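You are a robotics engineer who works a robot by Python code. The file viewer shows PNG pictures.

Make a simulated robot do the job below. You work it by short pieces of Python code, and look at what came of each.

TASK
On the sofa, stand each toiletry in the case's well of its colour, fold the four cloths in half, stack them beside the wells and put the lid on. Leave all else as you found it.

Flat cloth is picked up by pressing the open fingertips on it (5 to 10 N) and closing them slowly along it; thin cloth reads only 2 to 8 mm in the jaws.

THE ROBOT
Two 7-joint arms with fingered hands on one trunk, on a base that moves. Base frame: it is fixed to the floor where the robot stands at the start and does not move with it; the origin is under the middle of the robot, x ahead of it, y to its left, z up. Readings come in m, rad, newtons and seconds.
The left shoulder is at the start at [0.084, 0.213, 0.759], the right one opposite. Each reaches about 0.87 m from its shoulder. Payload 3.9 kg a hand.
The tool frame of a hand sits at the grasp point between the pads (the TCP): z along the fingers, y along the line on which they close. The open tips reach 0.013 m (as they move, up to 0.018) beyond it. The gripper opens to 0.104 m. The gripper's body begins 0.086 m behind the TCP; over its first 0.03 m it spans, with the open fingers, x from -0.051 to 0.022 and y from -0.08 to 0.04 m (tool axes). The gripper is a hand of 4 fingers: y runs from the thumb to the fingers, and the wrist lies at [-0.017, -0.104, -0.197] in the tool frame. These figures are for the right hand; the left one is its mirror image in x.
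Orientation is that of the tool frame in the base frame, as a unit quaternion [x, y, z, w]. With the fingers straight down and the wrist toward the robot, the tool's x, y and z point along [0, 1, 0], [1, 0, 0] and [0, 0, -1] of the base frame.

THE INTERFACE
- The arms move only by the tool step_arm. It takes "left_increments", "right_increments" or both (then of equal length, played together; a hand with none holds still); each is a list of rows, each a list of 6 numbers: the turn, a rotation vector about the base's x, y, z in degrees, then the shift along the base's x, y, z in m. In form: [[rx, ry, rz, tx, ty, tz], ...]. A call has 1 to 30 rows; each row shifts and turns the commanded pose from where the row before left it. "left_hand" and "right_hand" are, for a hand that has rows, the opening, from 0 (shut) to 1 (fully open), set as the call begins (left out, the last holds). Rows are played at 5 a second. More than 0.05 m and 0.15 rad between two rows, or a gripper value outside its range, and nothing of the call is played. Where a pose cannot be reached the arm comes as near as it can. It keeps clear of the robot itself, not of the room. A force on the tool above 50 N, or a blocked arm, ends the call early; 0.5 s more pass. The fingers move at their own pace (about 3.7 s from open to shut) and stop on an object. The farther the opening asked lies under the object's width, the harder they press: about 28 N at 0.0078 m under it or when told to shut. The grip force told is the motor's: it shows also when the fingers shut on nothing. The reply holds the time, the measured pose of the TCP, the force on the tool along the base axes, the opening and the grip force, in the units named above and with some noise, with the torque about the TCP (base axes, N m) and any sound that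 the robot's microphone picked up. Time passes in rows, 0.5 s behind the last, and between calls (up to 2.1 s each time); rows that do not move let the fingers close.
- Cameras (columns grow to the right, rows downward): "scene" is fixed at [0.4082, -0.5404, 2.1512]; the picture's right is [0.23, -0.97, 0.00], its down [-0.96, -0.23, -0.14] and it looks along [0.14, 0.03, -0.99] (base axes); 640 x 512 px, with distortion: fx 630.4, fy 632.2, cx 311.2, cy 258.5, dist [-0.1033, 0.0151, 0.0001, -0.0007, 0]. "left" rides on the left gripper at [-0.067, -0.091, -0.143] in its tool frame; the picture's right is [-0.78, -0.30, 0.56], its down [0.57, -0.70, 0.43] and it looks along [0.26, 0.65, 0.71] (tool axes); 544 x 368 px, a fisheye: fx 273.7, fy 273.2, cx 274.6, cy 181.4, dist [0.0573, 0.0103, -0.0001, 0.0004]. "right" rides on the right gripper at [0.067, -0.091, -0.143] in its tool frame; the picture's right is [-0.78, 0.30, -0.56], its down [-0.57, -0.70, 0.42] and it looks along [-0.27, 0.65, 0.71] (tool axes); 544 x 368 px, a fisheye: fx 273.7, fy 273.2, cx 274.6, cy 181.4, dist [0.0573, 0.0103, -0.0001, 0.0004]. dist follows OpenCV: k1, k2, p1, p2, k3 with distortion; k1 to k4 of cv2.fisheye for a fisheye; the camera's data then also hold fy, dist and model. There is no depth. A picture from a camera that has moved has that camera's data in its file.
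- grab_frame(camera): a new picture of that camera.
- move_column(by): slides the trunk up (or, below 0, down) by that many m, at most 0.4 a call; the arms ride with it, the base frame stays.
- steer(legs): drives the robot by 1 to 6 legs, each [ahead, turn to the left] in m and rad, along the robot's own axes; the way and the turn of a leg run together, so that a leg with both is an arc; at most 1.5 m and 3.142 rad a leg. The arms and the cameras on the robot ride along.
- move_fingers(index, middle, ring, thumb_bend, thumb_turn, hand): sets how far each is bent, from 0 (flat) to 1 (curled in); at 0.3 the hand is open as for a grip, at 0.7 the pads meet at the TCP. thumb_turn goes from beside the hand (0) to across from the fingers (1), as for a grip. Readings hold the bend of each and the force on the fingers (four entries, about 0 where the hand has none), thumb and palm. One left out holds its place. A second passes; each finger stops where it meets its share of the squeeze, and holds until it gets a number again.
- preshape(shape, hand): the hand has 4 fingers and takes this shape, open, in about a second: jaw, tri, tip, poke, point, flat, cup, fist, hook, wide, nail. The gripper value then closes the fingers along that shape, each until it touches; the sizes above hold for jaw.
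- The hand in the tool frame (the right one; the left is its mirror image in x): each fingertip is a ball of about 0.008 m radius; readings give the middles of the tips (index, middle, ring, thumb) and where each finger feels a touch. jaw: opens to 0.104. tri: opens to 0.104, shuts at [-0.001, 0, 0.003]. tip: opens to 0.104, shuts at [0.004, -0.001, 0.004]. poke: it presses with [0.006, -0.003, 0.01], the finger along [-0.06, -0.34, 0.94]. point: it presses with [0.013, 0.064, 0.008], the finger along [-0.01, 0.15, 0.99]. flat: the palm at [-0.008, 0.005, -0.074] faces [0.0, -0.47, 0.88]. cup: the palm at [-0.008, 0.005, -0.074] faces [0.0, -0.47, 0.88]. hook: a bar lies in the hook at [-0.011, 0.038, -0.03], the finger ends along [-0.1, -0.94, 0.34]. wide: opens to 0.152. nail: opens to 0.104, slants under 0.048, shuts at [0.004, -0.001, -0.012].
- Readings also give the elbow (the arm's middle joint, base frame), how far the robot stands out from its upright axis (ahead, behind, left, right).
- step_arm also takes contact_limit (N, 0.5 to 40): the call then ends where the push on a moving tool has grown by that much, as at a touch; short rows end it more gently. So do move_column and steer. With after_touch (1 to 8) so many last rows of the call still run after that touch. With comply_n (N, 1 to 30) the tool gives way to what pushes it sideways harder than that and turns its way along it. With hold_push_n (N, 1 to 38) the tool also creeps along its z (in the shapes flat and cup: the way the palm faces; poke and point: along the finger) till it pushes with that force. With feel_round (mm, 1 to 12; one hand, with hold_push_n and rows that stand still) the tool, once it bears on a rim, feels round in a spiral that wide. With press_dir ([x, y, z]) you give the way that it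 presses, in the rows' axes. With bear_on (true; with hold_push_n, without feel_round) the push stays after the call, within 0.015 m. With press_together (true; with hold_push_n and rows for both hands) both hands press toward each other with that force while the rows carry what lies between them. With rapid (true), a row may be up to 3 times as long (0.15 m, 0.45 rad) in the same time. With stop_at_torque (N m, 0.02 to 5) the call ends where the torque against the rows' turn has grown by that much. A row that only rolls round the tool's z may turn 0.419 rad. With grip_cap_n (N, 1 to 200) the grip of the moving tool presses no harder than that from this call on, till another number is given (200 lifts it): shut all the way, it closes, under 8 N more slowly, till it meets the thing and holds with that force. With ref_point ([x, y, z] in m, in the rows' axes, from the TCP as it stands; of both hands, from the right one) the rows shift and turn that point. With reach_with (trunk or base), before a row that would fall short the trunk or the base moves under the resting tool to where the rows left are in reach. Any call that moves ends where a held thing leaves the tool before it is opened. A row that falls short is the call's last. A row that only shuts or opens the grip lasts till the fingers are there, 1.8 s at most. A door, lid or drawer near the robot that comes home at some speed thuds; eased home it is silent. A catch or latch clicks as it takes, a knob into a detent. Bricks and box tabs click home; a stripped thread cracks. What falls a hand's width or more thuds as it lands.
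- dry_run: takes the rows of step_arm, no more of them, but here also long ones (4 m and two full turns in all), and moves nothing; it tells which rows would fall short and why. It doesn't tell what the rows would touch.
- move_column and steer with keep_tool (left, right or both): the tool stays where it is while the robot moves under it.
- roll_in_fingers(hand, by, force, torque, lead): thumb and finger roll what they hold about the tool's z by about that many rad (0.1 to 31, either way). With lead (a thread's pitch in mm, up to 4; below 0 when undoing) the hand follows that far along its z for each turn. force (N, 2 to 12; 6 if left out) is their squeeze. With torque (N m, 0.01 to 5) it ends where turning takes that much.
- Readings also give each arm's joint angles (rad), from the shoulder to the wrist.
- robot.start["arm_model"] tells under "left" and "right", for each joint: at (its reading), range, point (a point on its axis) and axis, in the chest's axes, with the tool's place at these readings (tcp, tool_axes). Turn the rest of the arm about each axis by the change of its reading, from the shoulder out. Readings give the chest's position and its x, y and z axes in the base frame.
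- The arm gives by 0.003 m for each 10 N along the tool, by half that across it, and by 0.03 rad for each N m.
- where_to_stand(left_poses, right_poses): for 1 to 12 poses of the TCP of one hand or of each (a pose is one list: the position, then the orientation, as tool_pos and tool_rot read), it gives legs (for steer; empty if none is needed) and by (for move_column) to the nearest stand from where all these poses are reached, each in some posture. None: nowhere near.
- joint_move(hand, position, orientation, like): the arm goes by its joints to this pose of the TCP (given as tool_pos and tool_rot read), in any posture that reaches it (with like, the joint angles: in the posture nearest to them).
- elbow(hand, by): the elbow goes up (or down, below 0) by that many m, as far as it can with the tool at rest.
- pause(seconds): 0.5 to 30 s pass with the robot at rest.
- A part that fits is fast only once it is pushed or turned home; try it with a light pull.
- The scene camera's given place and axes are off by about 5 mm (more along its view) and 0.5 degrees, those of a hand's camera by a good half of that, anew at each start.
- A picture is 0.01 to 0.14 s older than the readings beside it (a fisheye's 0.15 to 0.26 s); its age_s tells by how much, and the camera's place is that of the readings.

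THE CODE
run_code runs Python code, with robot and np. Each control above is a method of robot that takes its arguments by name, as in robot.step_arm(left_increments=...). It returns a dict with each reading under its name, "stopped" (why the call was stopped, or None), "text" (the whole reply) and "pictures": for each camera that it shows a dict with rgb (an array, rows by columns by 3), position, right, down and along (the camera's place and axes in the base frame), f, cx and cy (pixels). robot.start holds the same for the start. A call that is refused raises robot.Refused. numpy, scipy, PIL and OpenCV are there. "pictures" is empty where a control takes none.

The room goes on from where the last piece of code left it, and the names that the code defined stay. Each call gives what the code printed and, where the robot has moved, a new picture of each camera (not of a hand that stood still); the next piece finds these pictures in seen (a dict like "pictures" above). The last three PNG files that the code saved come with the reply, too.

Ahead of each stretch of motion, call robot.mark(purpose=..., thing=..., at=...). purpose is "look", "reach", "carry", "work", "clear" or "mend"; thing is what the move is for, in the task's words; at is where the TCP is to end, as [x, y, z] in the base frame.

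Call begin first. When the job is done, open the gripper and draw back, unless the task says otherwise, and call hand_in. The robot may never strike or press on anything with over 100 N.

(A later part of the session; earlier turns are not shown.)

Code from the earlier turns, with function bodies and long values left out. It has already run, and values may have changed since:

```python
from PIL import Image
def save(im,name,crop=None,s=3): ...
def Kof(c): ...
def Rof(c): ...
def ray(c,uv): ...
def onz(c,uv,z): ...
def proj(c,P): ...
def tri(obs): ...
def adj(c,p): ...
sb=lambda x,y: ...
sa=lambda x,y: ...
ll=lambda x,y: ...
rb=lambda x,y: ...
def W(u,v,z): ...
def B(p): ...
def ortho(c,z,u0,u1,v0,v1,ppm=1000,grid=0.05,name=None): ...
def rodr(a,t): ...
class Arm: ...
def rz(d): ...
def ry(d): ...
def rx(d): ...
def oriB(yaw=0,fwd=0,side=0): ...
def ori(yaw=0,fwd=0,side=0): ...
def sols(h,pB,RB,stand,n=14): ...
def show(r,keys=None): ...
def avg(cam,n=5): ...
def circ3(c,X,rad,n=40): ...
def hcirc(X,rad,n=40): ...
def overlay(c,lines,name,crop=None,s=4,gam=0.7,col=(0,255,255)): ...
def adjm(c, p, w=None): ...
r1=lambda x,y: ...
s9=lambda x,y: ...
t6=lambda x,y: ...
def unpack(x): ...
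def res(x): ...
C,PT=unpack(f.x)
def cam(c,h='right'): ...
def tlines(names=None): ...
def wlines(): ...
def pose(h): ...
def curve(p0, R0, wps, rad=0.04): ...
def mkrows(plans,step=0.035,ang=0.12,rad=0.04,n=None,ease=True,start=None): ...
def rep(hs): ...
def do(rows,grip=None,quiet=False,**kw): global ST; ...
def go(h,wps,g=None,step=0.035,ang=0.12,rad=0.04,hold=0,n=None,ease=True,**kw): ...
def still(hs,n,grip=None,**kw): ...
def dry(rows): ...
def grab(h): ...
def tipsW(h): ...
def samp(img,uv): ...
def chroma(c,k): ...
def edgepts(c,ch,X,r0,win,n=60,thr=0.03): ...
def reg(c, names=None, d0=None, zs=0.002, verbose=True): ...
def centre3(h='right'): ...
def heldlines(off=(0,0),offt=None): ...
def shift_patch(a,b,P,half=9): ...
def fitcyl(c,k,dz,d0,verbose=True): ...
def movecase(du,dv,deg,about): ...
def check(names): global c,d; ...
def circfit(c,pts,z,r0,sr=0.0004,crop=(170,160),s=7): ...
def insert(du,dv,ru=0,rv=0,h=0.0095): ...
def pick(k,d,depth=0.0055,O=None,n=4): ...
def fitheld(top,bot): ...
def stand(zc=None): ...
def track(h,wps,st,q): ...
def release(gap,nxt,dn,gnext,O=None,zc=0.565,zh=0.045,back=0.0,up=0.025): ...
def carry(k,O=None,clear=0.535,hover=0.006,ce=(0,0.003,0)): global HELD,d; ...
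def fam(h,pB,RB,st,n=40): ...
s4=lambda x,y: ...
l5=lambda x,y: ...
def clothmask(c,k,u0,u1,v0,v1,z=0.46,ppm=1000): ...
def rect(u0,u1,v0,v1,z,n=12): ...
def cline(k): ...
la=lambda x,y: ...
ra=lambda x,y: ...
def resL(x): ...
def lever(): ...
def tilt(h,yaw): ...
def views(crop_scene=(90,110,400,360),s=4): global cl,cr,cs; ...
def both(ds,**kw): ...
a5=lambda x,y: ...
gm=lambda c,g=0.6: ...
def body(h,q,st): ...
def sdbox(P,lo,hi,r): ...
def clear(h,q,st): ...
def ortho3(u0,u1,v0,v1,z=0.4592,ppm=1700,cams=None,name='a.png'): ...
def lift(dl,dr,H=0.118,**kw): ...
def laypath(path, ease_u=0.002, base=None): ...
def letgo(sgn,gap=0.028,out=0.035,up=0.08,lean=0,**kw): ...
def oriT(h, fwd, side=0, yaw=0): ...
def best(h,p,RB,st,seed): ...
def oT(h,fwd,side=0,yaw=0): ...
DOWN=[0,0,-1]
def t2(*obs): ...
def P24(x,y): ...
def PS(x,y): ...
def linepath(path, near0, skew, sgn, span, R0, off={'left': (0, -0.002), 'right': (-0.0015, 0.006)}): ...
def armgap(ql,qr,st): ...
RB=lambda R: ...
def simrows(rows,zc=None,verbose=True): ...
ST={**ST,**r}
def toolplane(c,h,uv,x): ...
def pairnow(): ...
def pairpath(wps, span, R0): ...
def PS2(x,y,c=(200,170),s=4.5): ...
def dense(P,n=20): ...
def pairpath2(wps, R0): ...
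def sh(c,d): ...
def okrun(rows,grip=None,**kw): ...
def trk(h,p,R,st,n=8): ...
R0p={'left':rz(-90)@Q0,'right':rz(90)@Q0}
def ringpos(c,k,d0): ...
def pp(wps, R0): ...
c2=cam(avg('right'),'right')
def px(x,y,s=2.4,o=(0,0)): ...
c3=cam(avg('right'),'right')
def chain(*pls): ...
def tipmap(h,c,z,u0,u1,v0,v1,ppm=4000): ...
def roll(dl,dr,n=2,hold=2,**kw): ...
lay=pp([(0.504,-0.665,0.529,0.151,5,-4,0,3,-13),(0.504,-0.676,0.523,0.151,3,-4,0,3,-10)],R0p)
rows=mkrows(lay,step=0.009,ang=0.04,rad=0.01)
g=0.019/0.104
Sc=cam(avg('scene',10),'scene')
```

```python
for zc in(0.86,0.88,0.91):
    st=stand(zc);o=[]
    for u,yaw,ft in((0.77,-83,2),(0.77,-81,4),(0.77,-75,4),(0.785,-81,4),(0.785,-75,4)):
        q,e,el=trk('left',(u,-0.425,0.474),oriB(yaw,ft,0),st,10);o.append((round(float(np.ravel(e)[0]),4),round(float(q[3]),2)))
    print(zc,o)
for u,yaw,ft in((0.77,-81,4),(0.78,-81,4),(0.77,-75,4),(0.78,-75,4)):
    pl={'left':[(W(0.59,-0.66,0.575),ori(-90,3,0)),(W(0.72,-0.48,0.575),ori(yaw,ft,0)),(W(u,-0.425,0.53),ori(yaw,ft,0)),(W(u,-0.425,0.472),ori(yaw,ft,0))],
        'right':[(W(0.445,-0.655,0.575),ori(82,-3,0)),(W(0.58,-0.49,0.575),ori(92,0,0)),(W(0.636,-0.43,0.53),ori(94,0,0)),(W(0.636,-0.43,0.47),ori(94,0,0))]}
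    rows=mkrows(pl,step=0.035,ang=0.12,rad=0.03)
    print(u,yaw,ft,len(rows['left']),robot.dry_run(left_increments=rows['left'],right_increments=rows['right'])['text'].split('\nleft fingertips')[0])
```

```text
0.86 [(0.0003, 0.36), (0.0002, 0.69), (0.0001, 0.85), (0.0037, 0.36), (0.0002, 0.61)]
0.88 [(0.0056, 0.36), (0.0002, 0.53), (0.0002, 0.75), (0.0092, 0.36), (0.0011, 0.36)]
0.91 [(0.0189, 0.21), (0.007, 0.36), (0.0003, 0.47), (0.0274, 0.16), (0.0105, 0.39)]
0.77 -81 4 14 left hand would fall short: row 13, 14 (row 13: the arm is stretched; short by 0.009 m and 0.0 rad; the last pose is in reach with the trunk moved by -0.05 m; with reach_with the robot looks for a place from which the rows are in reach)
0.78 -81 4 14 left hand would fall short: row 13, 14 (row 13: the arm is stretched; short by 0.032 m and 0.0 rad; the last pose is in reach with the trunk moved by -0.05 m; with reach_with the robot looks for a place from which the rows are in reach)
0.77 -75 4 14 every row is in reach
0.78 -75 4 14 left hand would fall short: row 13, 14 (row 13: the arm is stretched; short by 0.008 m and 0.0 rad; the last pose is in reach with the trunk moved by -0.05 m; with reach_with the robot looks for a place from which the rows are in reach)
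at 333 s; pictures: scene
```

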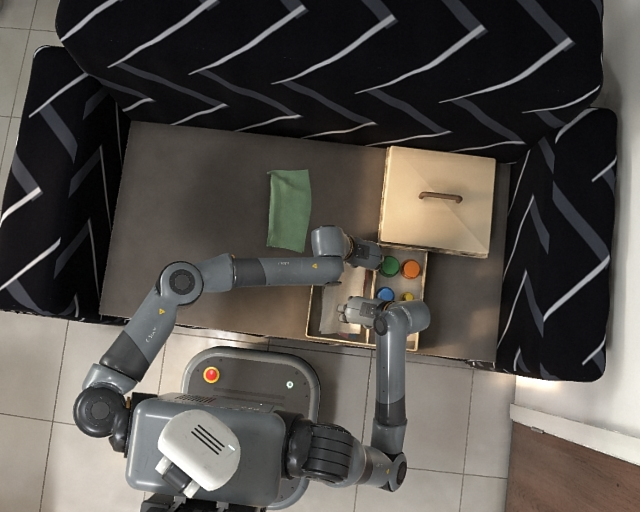

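```python
OLgr=ori(-83,2,-1.9);ORgr=ori(94,0,-2.0)
pl={'left':[(W(0.577,-0.672,0.585),ori(-90,3,2)),(W(0.68,-0.53,0.598),ori(-86,3,0)),(W(0.768,-0.4175,0.596),OLgr)],
    'right':[(W(0.432,-0.666,0.582),ori(82,-4,2)),(W(0.541,-0.53,0.595),ori(88,-2,0)),(W(0.636,-0.4225,0.593),ORgr)]}
rows=mkrows(pl,step=0.034,ang=0.12,rad=0.035)
print(len(rows['left']));simrows(rows)
robot.mark(purpose='reach',thing='green cloth',at=W(0.636,-0.4225,0.503).tolist())
r=okrun(rows,{'left':0.31,'right':0.31})
if r is not None and not r['stopped']:
    Sc=cam(avg('scene',8),'scene')
    ortho3(0.36,0.66,-0.73,-0.54,z=0.484,ppm=2600,cams=(Sc,),name='d.png')
    r=robot.move_column(by=-0.09);ST={**ST,**r};print(r['stopped'],ST['chest position']);rep(['left','right'])
    cL=cam(avg('left'),'left');cR=cam(avg('right'),'right')
    a=tipmap('left',cL,0.470,0.70,0.84,-0.48,-0.36);b=tipmap('right',cR,0.466,0.57,0.71,-0.48,-0.36)
    Image.fromarray(np.concatenate([a,b],1)).save('b.png')
    overlay(cL,[],'a.png',None,2.4,0.6)
```

```text
12
max err 0.0003 left clr (0.103, 'hand') right clr (0.214, 'wrist') gap ((0.06, ('hand', 'hand')), 9) q end [ 1.33  0.42 -1.25  0.89  1.95 -0.96 -0.97] [ 0.62  0.3  -0.44  1.61  1.07 -1.61 -0.84]
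t 336.1 stopped None ["left joints allow a turn about the tool's z of: [0.175, -0.349]", "right joints allow a turn about the tool's z of: [2.443, -1.047]"]
  left B [ 0.7676 -0.4171  0.5959] F [-0.5, 0.2, 0.2] gap 0.0316 grip 0.1 ff [0.0, 0.0, 0.1, 0.0, 0.1, 0.1] q [1.307, 0.421, -1.208, 0.881, 1.927, -0.976, -0.972] elb [ 0.45 -0.15  0.86]
  right B [ 0.6358 -0.4221  0.5927] F [-0.2, 0.1, -0.6] gap 0.0321 grip 0.1 ff [0.0, 0.0, 0.1, 0.0, 0.0, 0.1] q [0.654, 0.375, -0.51, 1.623, 1.155, -1.545, -0.805] elb [ 0.36 -0.69  0.71]
None [0.1264, -0.3909, 0.8202]
  left B [ 0.7678 -0.4176  0.5066] F [-0.4, 0.0, 0.4] gap 0.0316 grip 0.1 ff [0.0, 0.1, 0.0, 0.0, 0.0, 0.0] q [1.323, 0.422, -1.239, 0.88, 1.958, -0.963, -0.977] elb [ 0.46 -0.16  0.78]
  right B [ 0.6366 -0.4218  0.5035] F [0.0, 0.0, -0.5] gap 0.0321 grip 0.1 ff [0.0, 0.0, 0.0, 0.0, 0.0, 0.1] q [0.651, 0.365, -0.499, 1.621, 1.145, -1.553, -0.81] elb [ 0.36 -0.69  0.62]
at 338 s; pictures: scene, right, left, d.png, b.png, a.png
```

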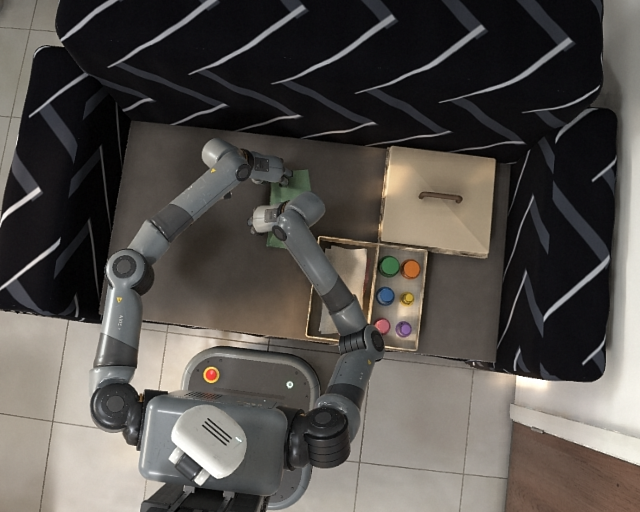

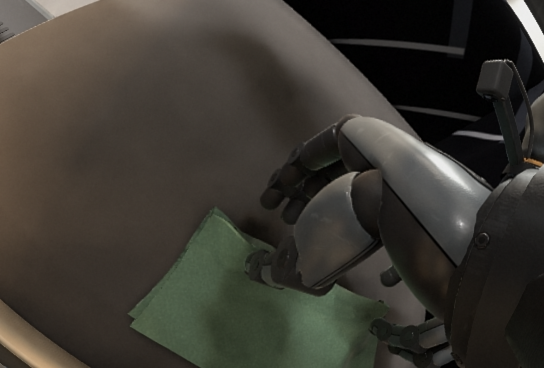

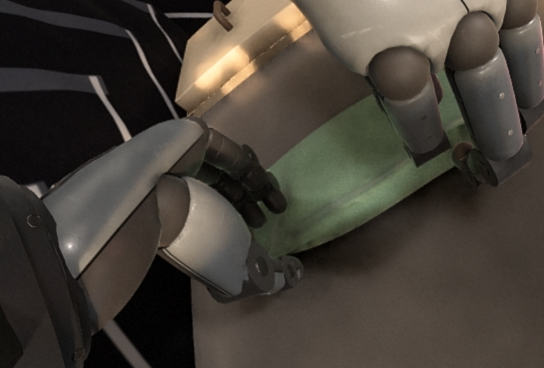

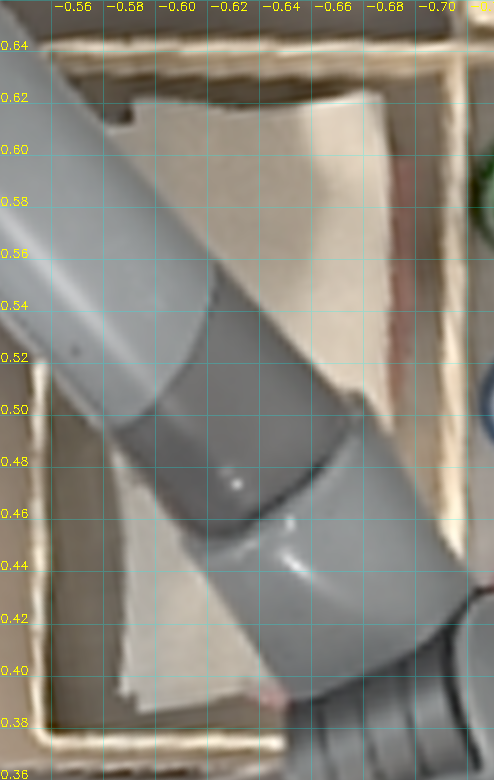

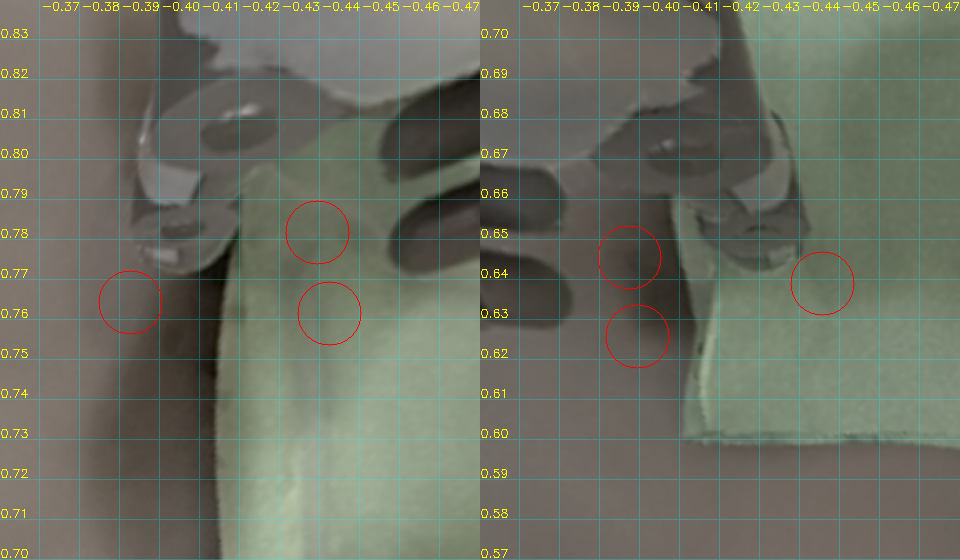

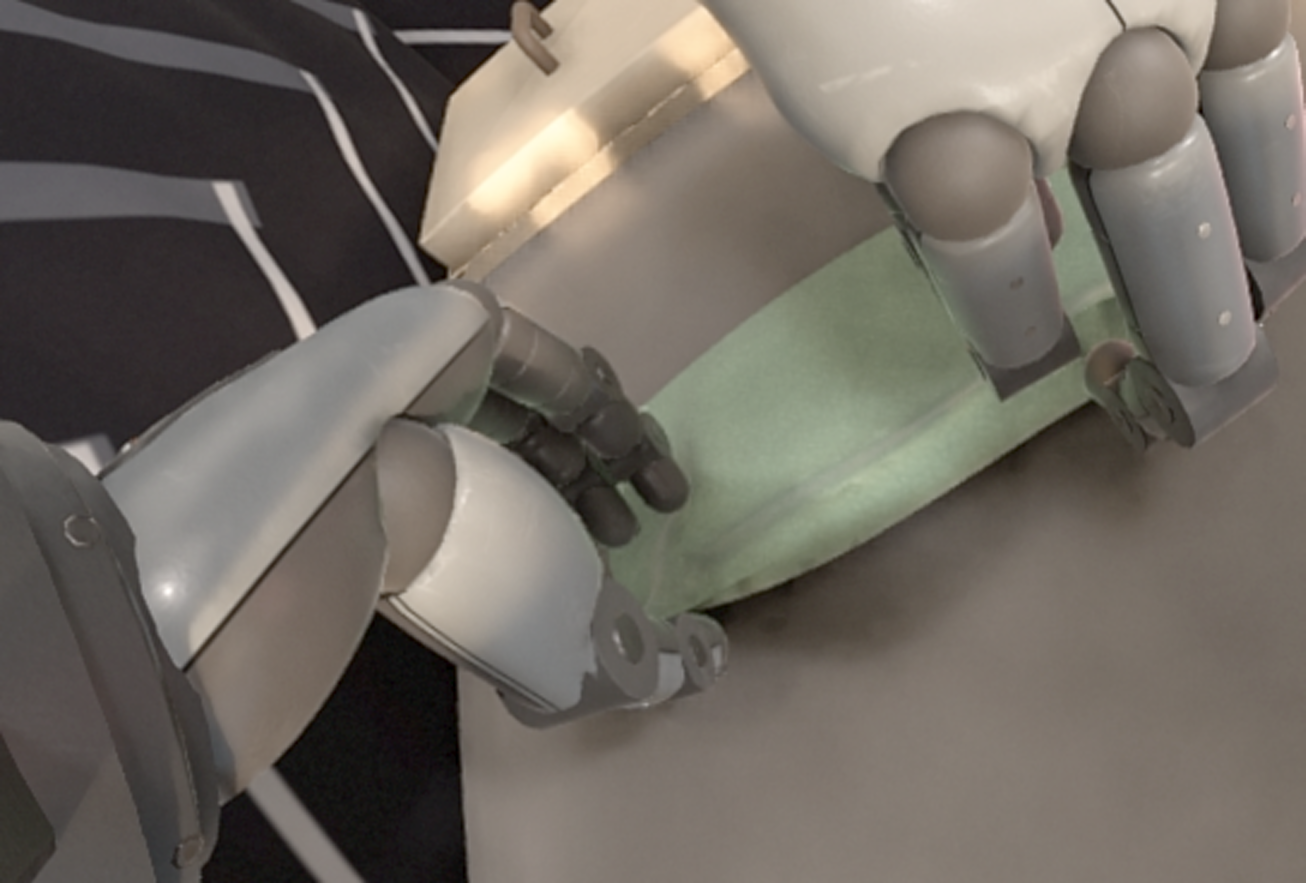

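```python
def caseclr(h,q,st):
    o=[]
    for n,P,rr in body(h,q,st):
        o.append((round(float((sdbox(P,(0.373,-0.846,0.4),(0.64,-0.555,0.519),0.001)-rr).min()),3),n,'case'))
        for k,zt in(('wpink',0.533),('wblue',0.536),('wpurple',0.535),('wyellow',0.535)):
            c=B(PT[k]);o.append((round(float((sdbox(P,(c[0]-0.02,c[1]-0.02,0.4),(c[0]+0.02,c[1]+0.02,zt),0.001)-rr).min()),3),n,k))
    return sorted(o)[:3]
st=stand()
print(caseclr('right',np.array(ST['right_joint angles']),st))
q,e,el=trk('right',(0.636,-0.44,0.472),RB(ORgr),st);print(q.round(2),el.round(3),caseclr('right',q,st))
```

```text
[(0.052, 'fore', 'case'), (0.052, 'upper', 'case'), (0.056, 'fore', 'wpink')]
[ 0.6   0.38 -0.5   1.59  1.14 -1.51 -0.88] [ 0.353 -0.698  0.613] [(0.047, 'fore', 'case'), (0.047, 'upper', 'case'), (0.052, 'fore', 'wpink')]
at 338 s; pictures: none, as the robot has not moved
```

```python
pl={'right':[(W(0.636,-0.4243,0.4755),ORgr)],'left':[(W(0.768,-0.4222,0.4795),OLgr)]}
rows=mkrows(pl,step=0.009)
robot.mark(purpose='reach',thing='green cloth',at=W(0.636,-0.4243,0.472).tolist())
r=okrun(rows,{'right':0.31,'left':0.31})
r=still(['left','right'],4,{'right':0.31,'left':0.31},hold_push_n=5,press_dir=DOWN)
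lever()
for h in('left','right'): print(h,[B(t).round(4) for t in tipsW(h)])
views((170,110,430,320),4.5)
```

```text
t 339.1 stopped None ["left joints allow a turn about the tool's z of: [0.0, -0.349]", "right joints allow a turn about the tool's z of: [2.269, -1.047]"]
  right B [ 0.6354 -0.4244  0.4744] F [0.0, 0.2, -0.4] gap 0.0321 grip 0.0 ff [0.0, 0.0, 0.0, 0.0, 0.0, 0.0] q [0.62, 0.361, -0.522, 1.585, 1.127, -1.506, -0.855] elb [ 0.36 -0.69  0.61]
  left B [ 0.7681 -0.4224  0.4798] F [-0.3, 0.1, 0.5] gap 0.0316 grip 0.1 ff [0.0, 0.0, 0.0, 0.0, 0.0, 0.1] q [1.299, 0.347, -1.225, 0.777, 1.939, -0.96, -1.026] elb [ 0.45 -0.17  0.76]
t 340.2 stopped None ["left joints allow a turn about the tool's z of: [0.0, -0.349]", "right joints allow a turn about the tool's z of: [2.094, -1.047]"]
  left B [ 0.7679 -0.4224  0.4759] F [0.0, 0.6, 3.5] gap 0.0321 grip 0.1 ff [0.0, 0.0, 0.1, 0.0, 2.3, 0.0] q [1.293, 0.335, -1.222, 0.757, 1.936, -0.96, -1.038] elb [ 0.45 -0.18  0.76]
  right B [ 0.6357 -0.424   0.4711] F [-0.5, -0.1, 5.7] gap 0.0321 grip 0.0 ff [4.8, 0.0, 0.0, 0.0, 0.0, 0.0] q [0.618, 0.36, -0.524, 1.576, 1.126, -1.496, -0.864] elb [ 0.36 -0.69  0.61]
lever v,u,Fz {'left': (0.011, 0.004, 3.5), 'right': (0.018, -0.017, 5.7)}
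left [array([ 0.7617, -0.4473,  0.4731]), array([ 0.7821, -0.4442,  0.4725]), array([ 0.7952, -0.4107,  0.5299]), array([ 0.7643, -0.3973,  0.4728])]
right [array([ 0.625 , -0.4021,  0.4665]), array([ 0.6448, -0.3997,  0.4665]), array([ 0.6662, -0.427 ,  0.5255]), array([ 0.6381, -0.4486,  0.469 ])]
at 340 s; pictures: scene, right, left, a.png, b.png, c.png
```

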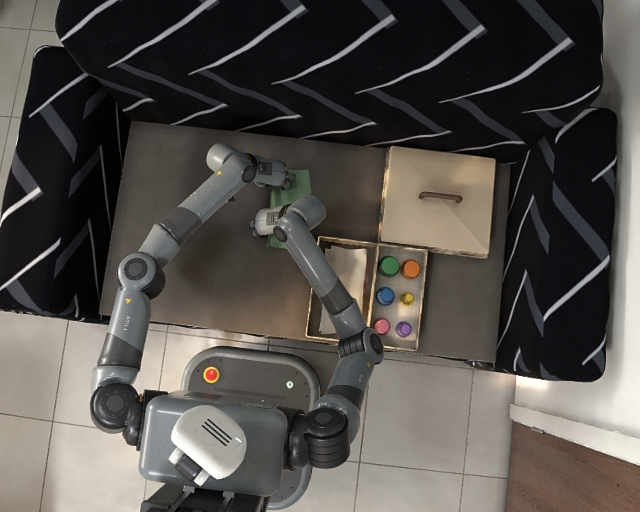

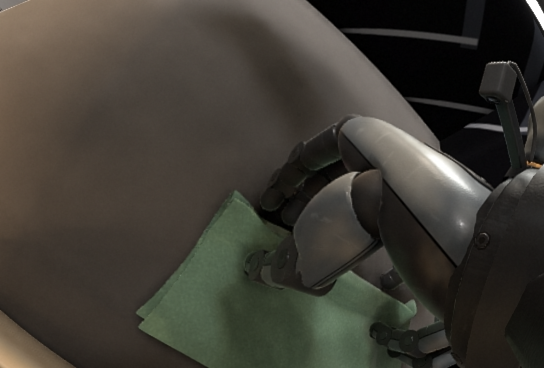

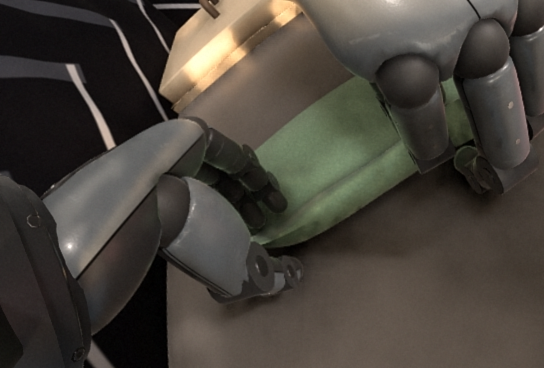

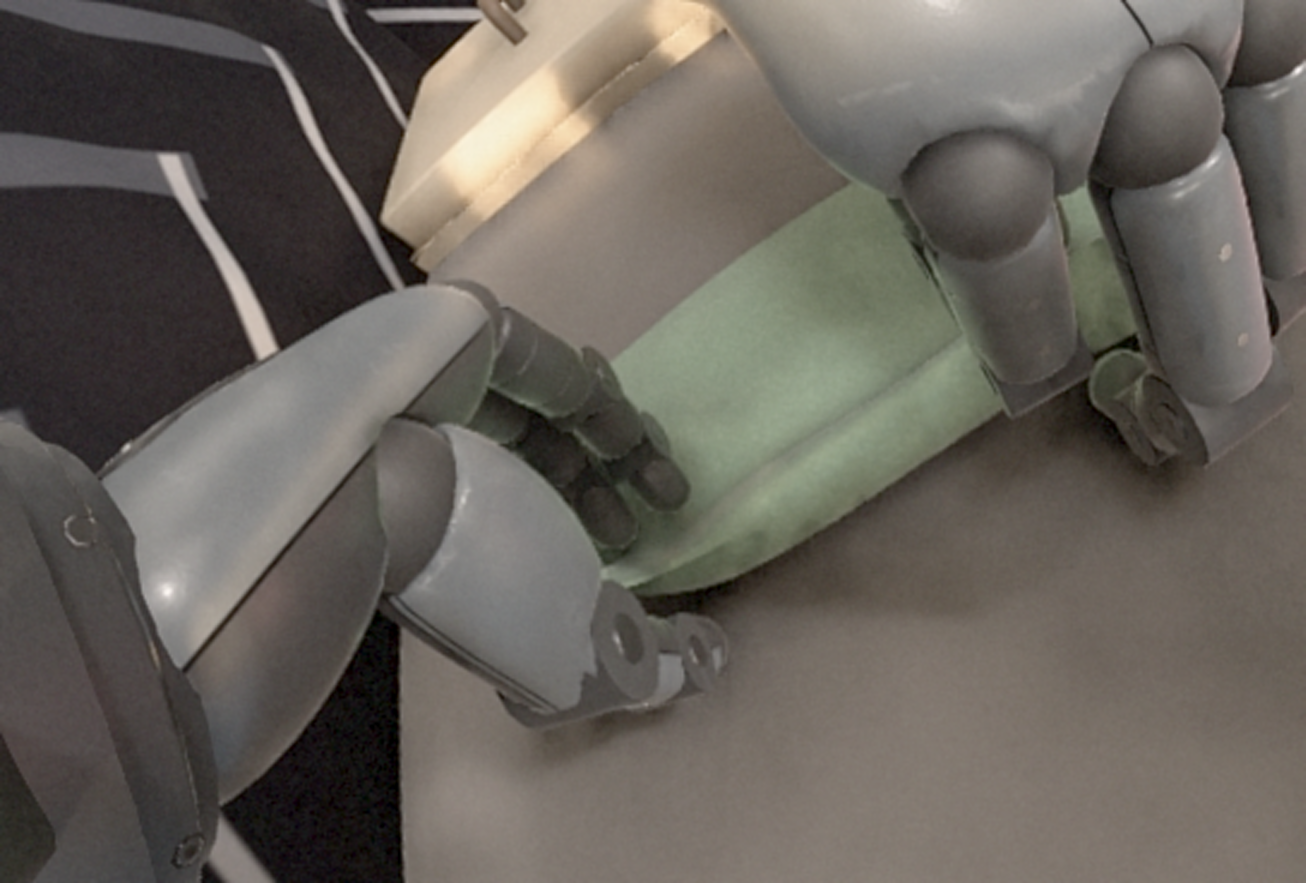

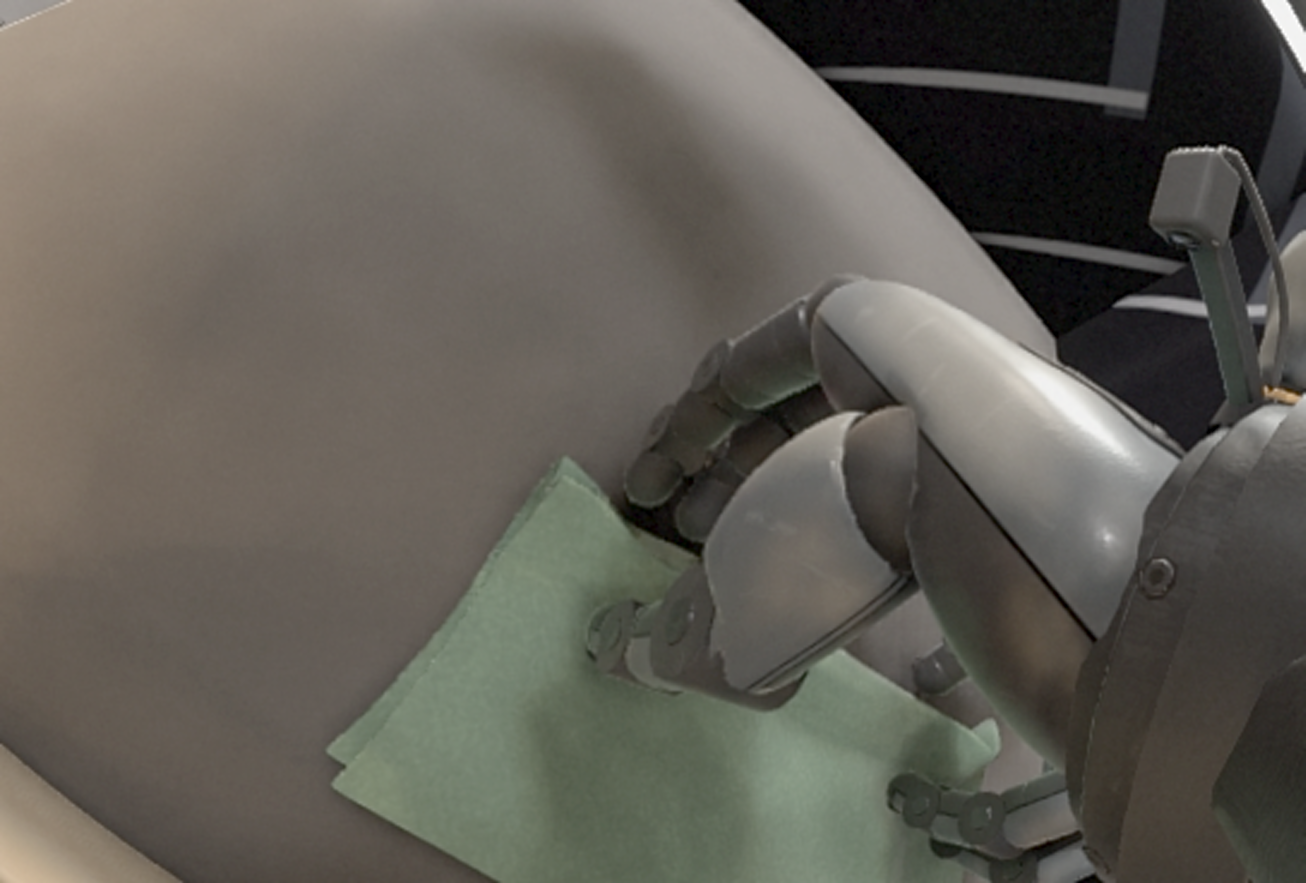

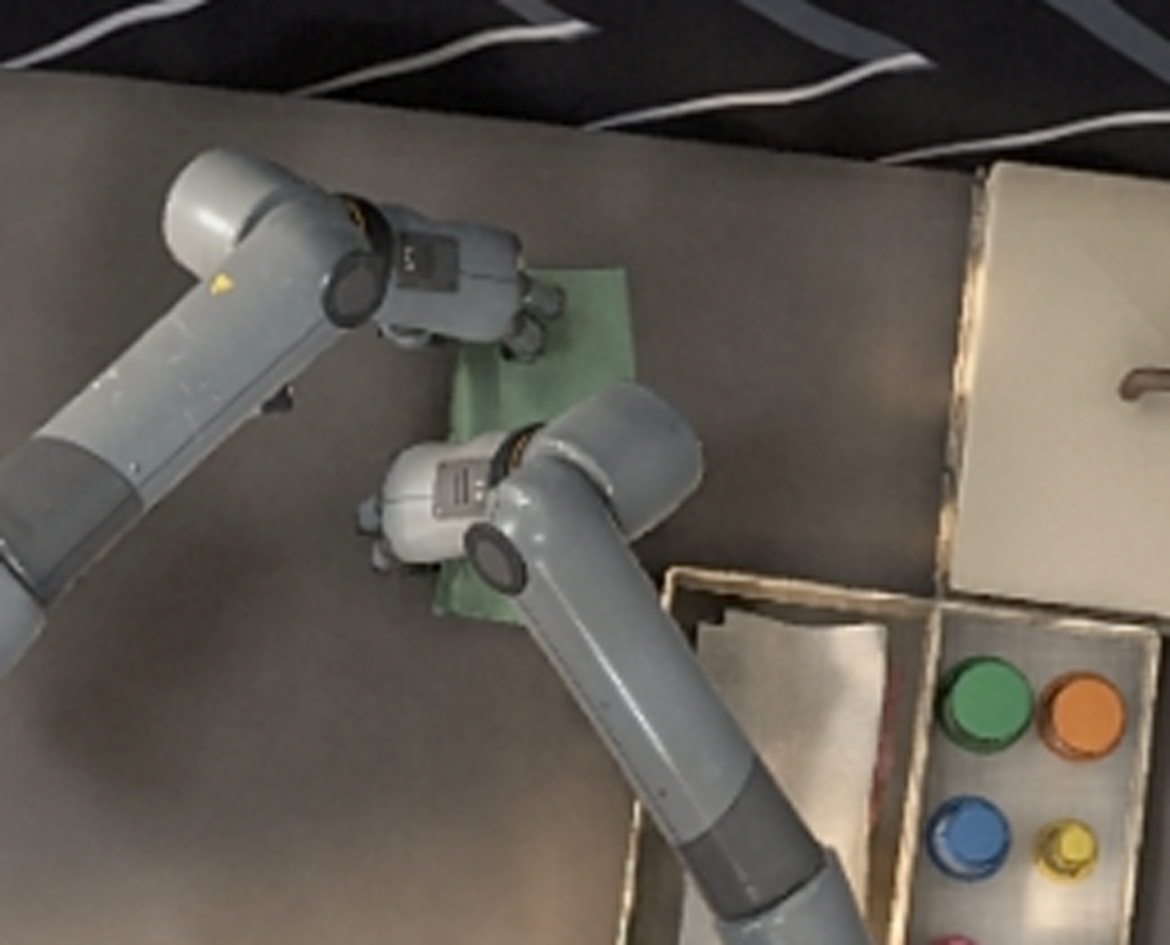

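```python
r=roll(0.7,1.1,n=1,hold=2,grip={'right':0.31,'left':0.31},hold_push_n=5,press_dir=DOWN)
lever()
```

```text
t 341.2 stopped None ["left joints allow a turn about the tool's z of: [0.0, -0.349]", "right joints allow a turn about the tool's z of: [2.094, -1.047]"]
  left B [ 0.7677 -0.4228  0.4762] F [-0.7, 0.4, 5.7] gap 0.0321 grip 0.1 ff [0.0, 0.1, 0.0, 0.0, 0.3, 0.1] q [1.295, 0.339, -1.232, 0.77, 1.929, -0.951, -1.018] elb [ 0.45 -0.18  0.76]
  right B [ 0.6353 -0.424   0.4714] F [-0.1, 0.1, 4.6] gap 0.0335 grip 0.1 ff [1.3, 0.0, 0.1, 0.0, 0.0, 0.1] q [0.613, 0.36, -0.513, 1.574, 1.138, -1.492, -0.871] elb [ 0.35 -0.69  0.61]
lever v,u,Fz {'left': (-0.015, 0.004, 5.7), 'right': (-0.008, -0.007, 4.6)}
at 341 s; pictures: scene
```

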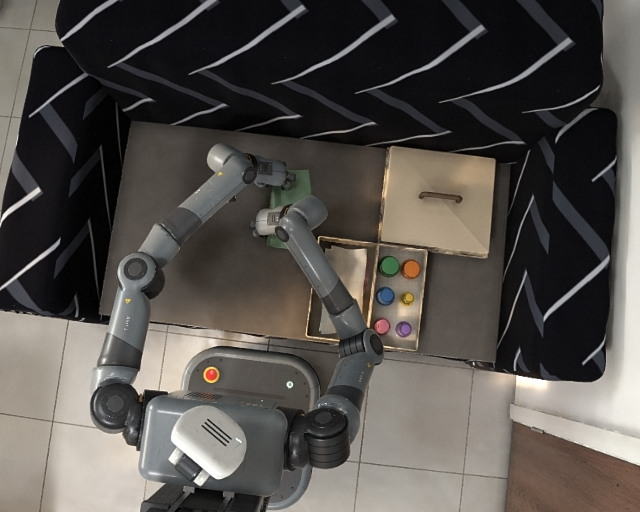

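```python
robot.mark(purpose='work',thing='green cloth',at=W(0.6365,-0.4385,0.472).tolist())
d=np.array([np.sin(np.radians(5)),-np.cos(np.radians(5)),0])
sq=[0.002,0.0028,0.0028,0.0028,0.0028,0.0012,0,0,0]
r=both([tuple(d*s) for s in sq],grip={'left':0,'right':0},hold_push_n=5,grip_cap_n=13,press_dir=DOWN)
lever()
robot.mark(purpose='carry',thing='green cloth',at=W(0.637,-0.446,0.51).tolist())
r=both([(0,0,0.003),(0,-0.001,0.006),(0,-0.002,0.009),(0,-0.003,0.011),(0,-0.002,0.008)],grip={'left':0,'right':0})
views((170,110,430,320),4.5)
```

```text
t 343.5 stopped None ["left joints allow a turn about the tool's z of: [0.0, -0.349]", "right joints allow a turn about the tool's z of: [2.269, -1.047]"]
  left B [ 0.7687 -0.4357  0.4766] F [-1.7, 1.4, 6.1] gap 0.0 grip 12.7 ff [0.1, 0.0, 0.0, 0.0, 0.2, 0.1] q [1.309, 0.286, -1.22, 0.71, 1.916, -0.958, -1.019] elb [ 0.45 -0.19  0.76]
  right B [ 0.6367 -0.4366  0.4728] F [-0.2, 2.0, 5.8] gap 0.0 grip 13.1 ff [0.0, 0.0, 0.0, 0.0, 0.0, 0.0] q [0.602, 0.38, -0.496, 1.585, 1.157, -1.503, -0.89] elb [ 0.35 -0.7   0.61]
lever v,u,Fz {'left': (0.009, 0.008, 6.1), 'right': (0.004, -0.006, 5.8)}
t 345.0 stopped None ["left joints allow a turn about the tool's z of: [0.0, -0.349]", "right joints allow a turn about the tool's z of: [2.618, -1.047]"]
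  left B [ 0.7687 -0.444   0.5106] F [-0.8, -0.6, 0.4] gap 0.0 grip 12.5 ff [0.0, 0.1, 0.0, 0.0, 0.0, 0.0] q [1.344, 0.344, -1.22, 0.82, 1.899, -0.974, -0.925] elb [ 0.46 -0.18  0.78]
  right B [ 0.637  -0.4472  0.5061] F [0.9, 0.5, -1.1] gap 0.0 grip 12.9 ff [0.1, 0.0, 0.0, 0.0, 0.0, 0.0] q [0.623, 0.41, -0.454, 1.644, 1.192, -1.569, -0.845] elb [ 0.36 -0.7   0.62]
at 345 s; pictures: scene, right, left, a.png, b.png, c.png
```

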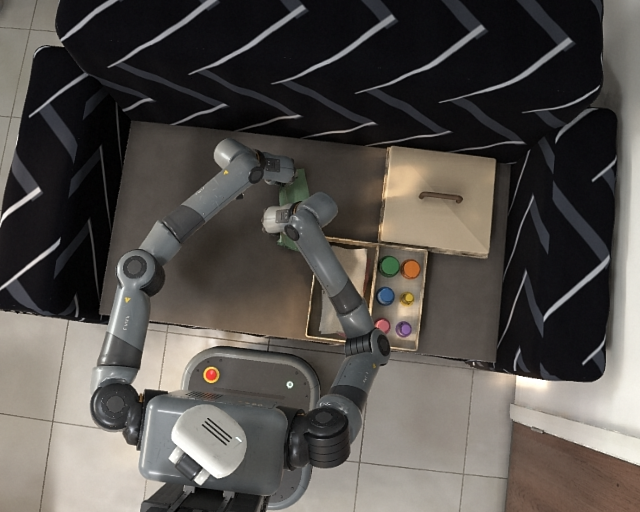

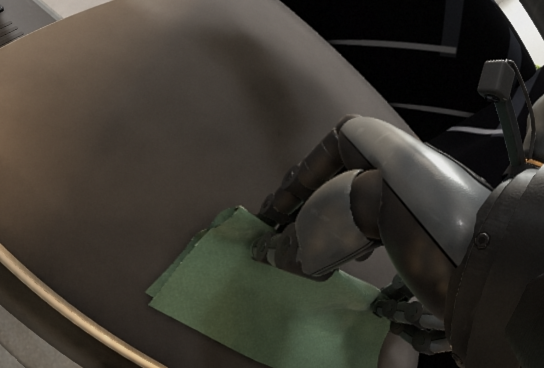

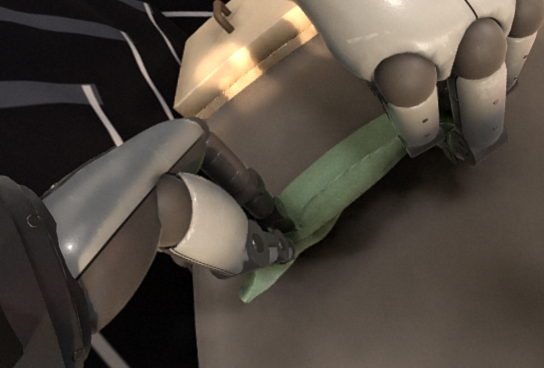

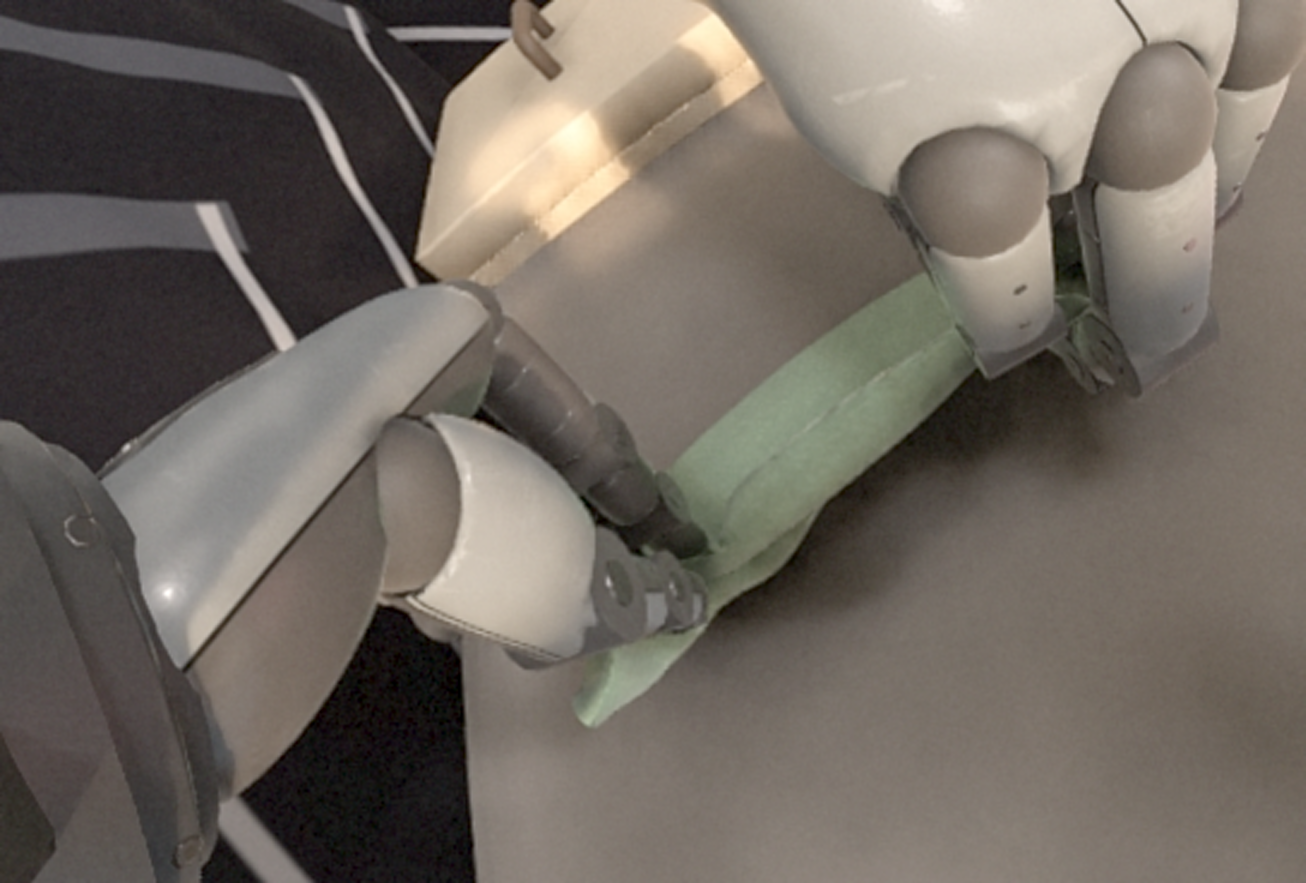

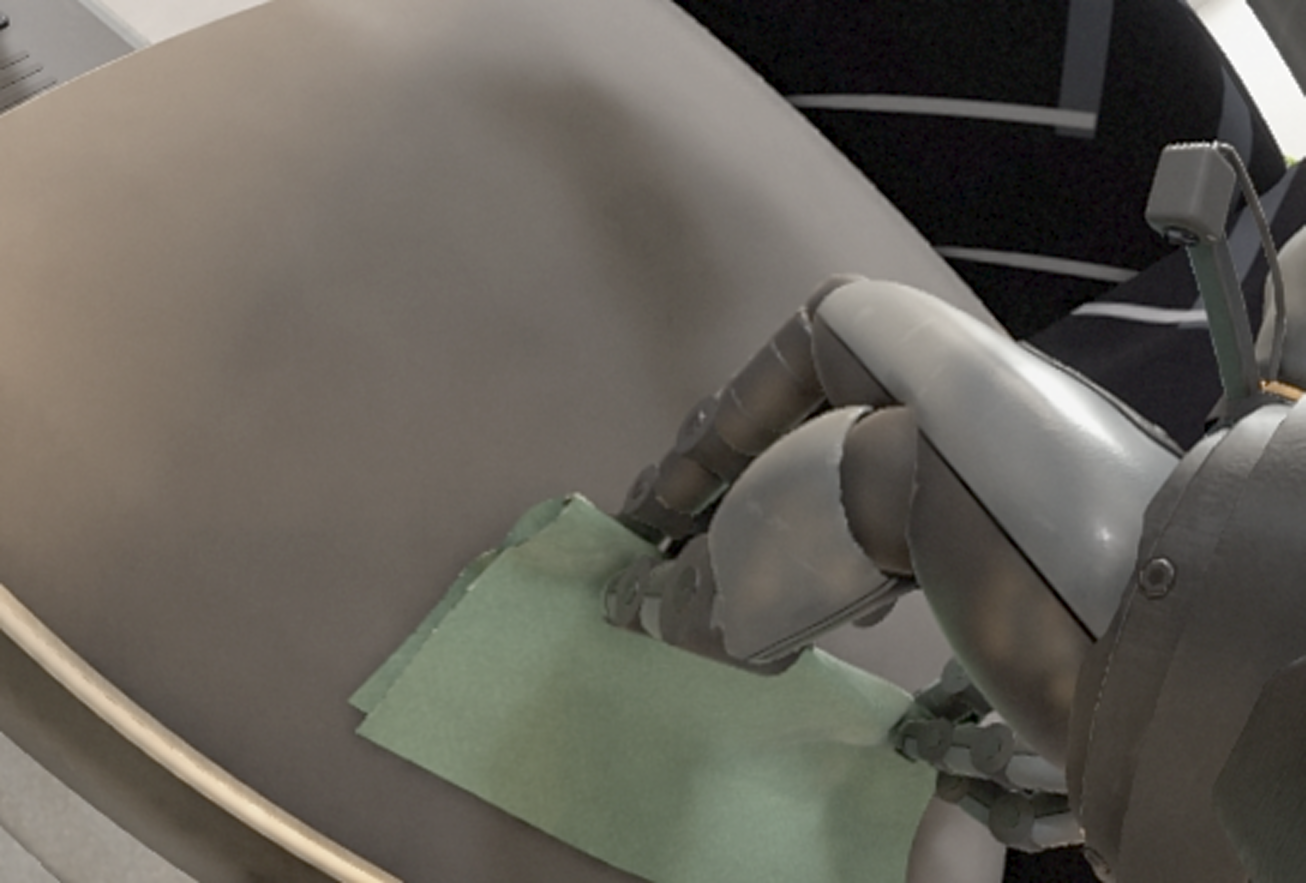

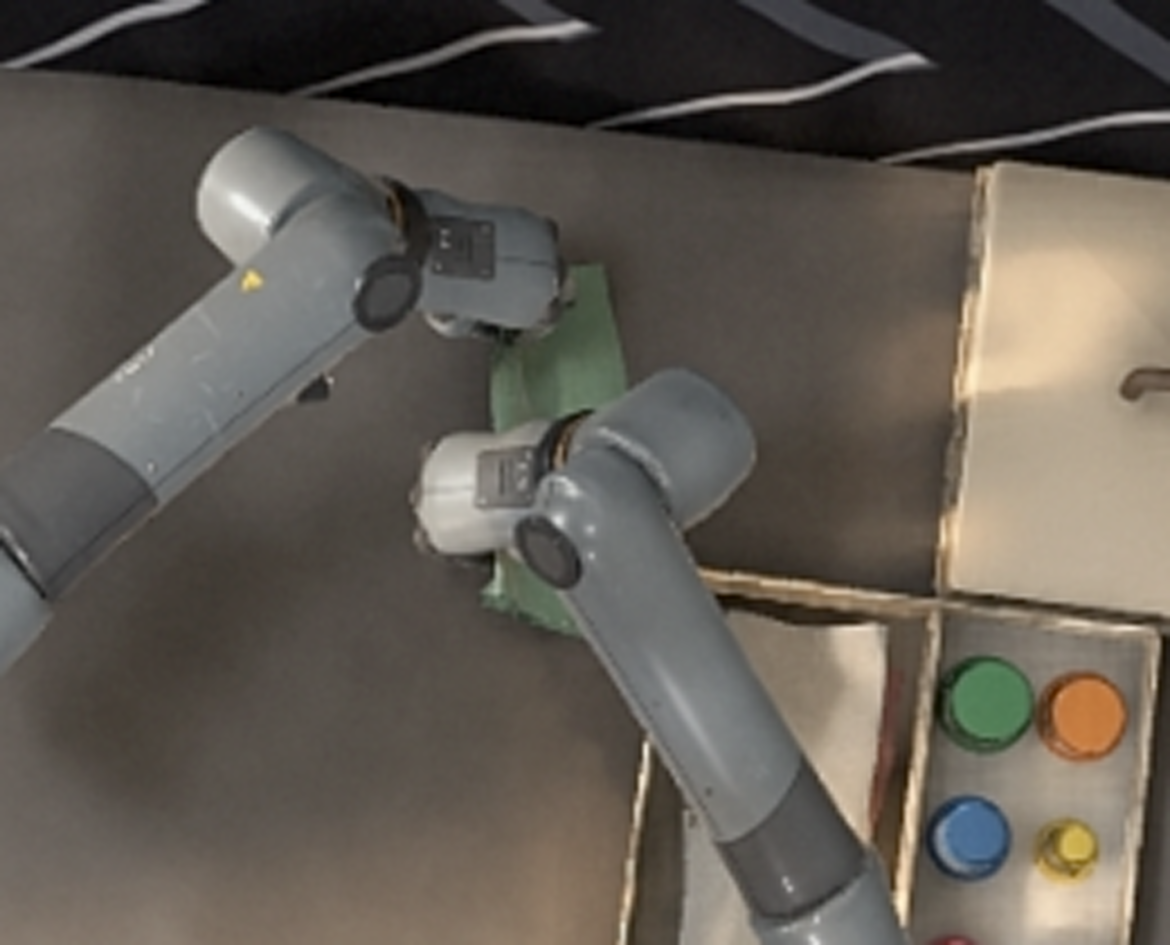

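```python
robot.mark(purpose='carry',thing='green cloth',at=W(0.43,-0.515,0.63).tolist())
r=robot.move_column(by=0.09);ST={**ST,**r};print(r['stopped'],ST['chest position']);rep(['left','right'])
print(pairnow())
car=pp([(0.66,-0.465,0.628,0.1365,-1,0,3,2,0,3),(0.497,-0.52,0.628,0.135,0,-4,0,3,-5,0)],R0p)
rows=mkrows(car,step=0.028,ang=0.08,rad=0.04)
print(len(rows['left']));simrows(rows)
r=okrun(rows,{'left':0,'right':0})
views((200,170,460,380),4.5)
```

```text
None [0.1268, -0.3908, 0.9108]
  left B [ 0.7695 -0.4444  0.5999] F [-1.3, -0.2, 0.6] gap 0.0 grip 12.9 ff [0.0, 0.1, 0.0, 0.0, 0.0, 0.1] q [1.351, 0.339, -1.234, 0.81, 1.918, -0.969, -0.934] elb [ 0.46 -0.18  0.87]
  right B [ 0.6366 -0.4471  0.5945] F [1.2, 0.4, -0.8] gap 0.0 grip 13.3 ff [0.0, 0.0, 0.0, 0.0, 0.0, 0.2] q [0.62, 0.407, -0.454, 1.644, 1.189, -1.569, -0.846] elb [ 0.36 -0.7   0.71]
(array([ 0.7053, -0.4487,  0.5932]), np.float64(3.9676353803329656), np.float64(0.139741273922767))
10
max err 0.0003 left clr (0.112, 'hand') right clr (0.222, 'wrist') gap ((0.05, ('hand', 'hand')), 8) q end [ 1.45  0.68 -1.52  1.89  1.49 -0.66 -0.1 ] [-0.03  0.46 -0.22  2.5   1.1  -1.8  -0.55]
t 349.6 stopped None ["left joints allow a turn about the tool's z of: [2.443, -1.222]", "right joints allow a turn about the tool's z of: [0.0, -1.396]"]
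  left B [ 0.5587 -0.52    0.634 ] F [-1.6, -0.2, 0.7] gap 0.0 grip 13.2 ff [0.0, 0.0, 0.0, 0.0, 0.0, 0.1] q [1.442, 0.684, -1.51, 1.895, 1.485, -0.677, -0.098] elb [ 0.45 -0.09  0.92]
  right B [ 0.4298 -0.513   0.6325] F [1.0, 0.4, -0.9] gap 0.0 grip 12.7 ff [0.0, 0.0, 0.1, 0.0, 0.1, 0.0] q [-0.021, 0.471, -0.229, 2.51, 1.105, -1.805, -0.536] elb [ 0.18 -0.75  0.65]
at 350 s; pictures: scene, right, left, a.png, b.png, c.png
```

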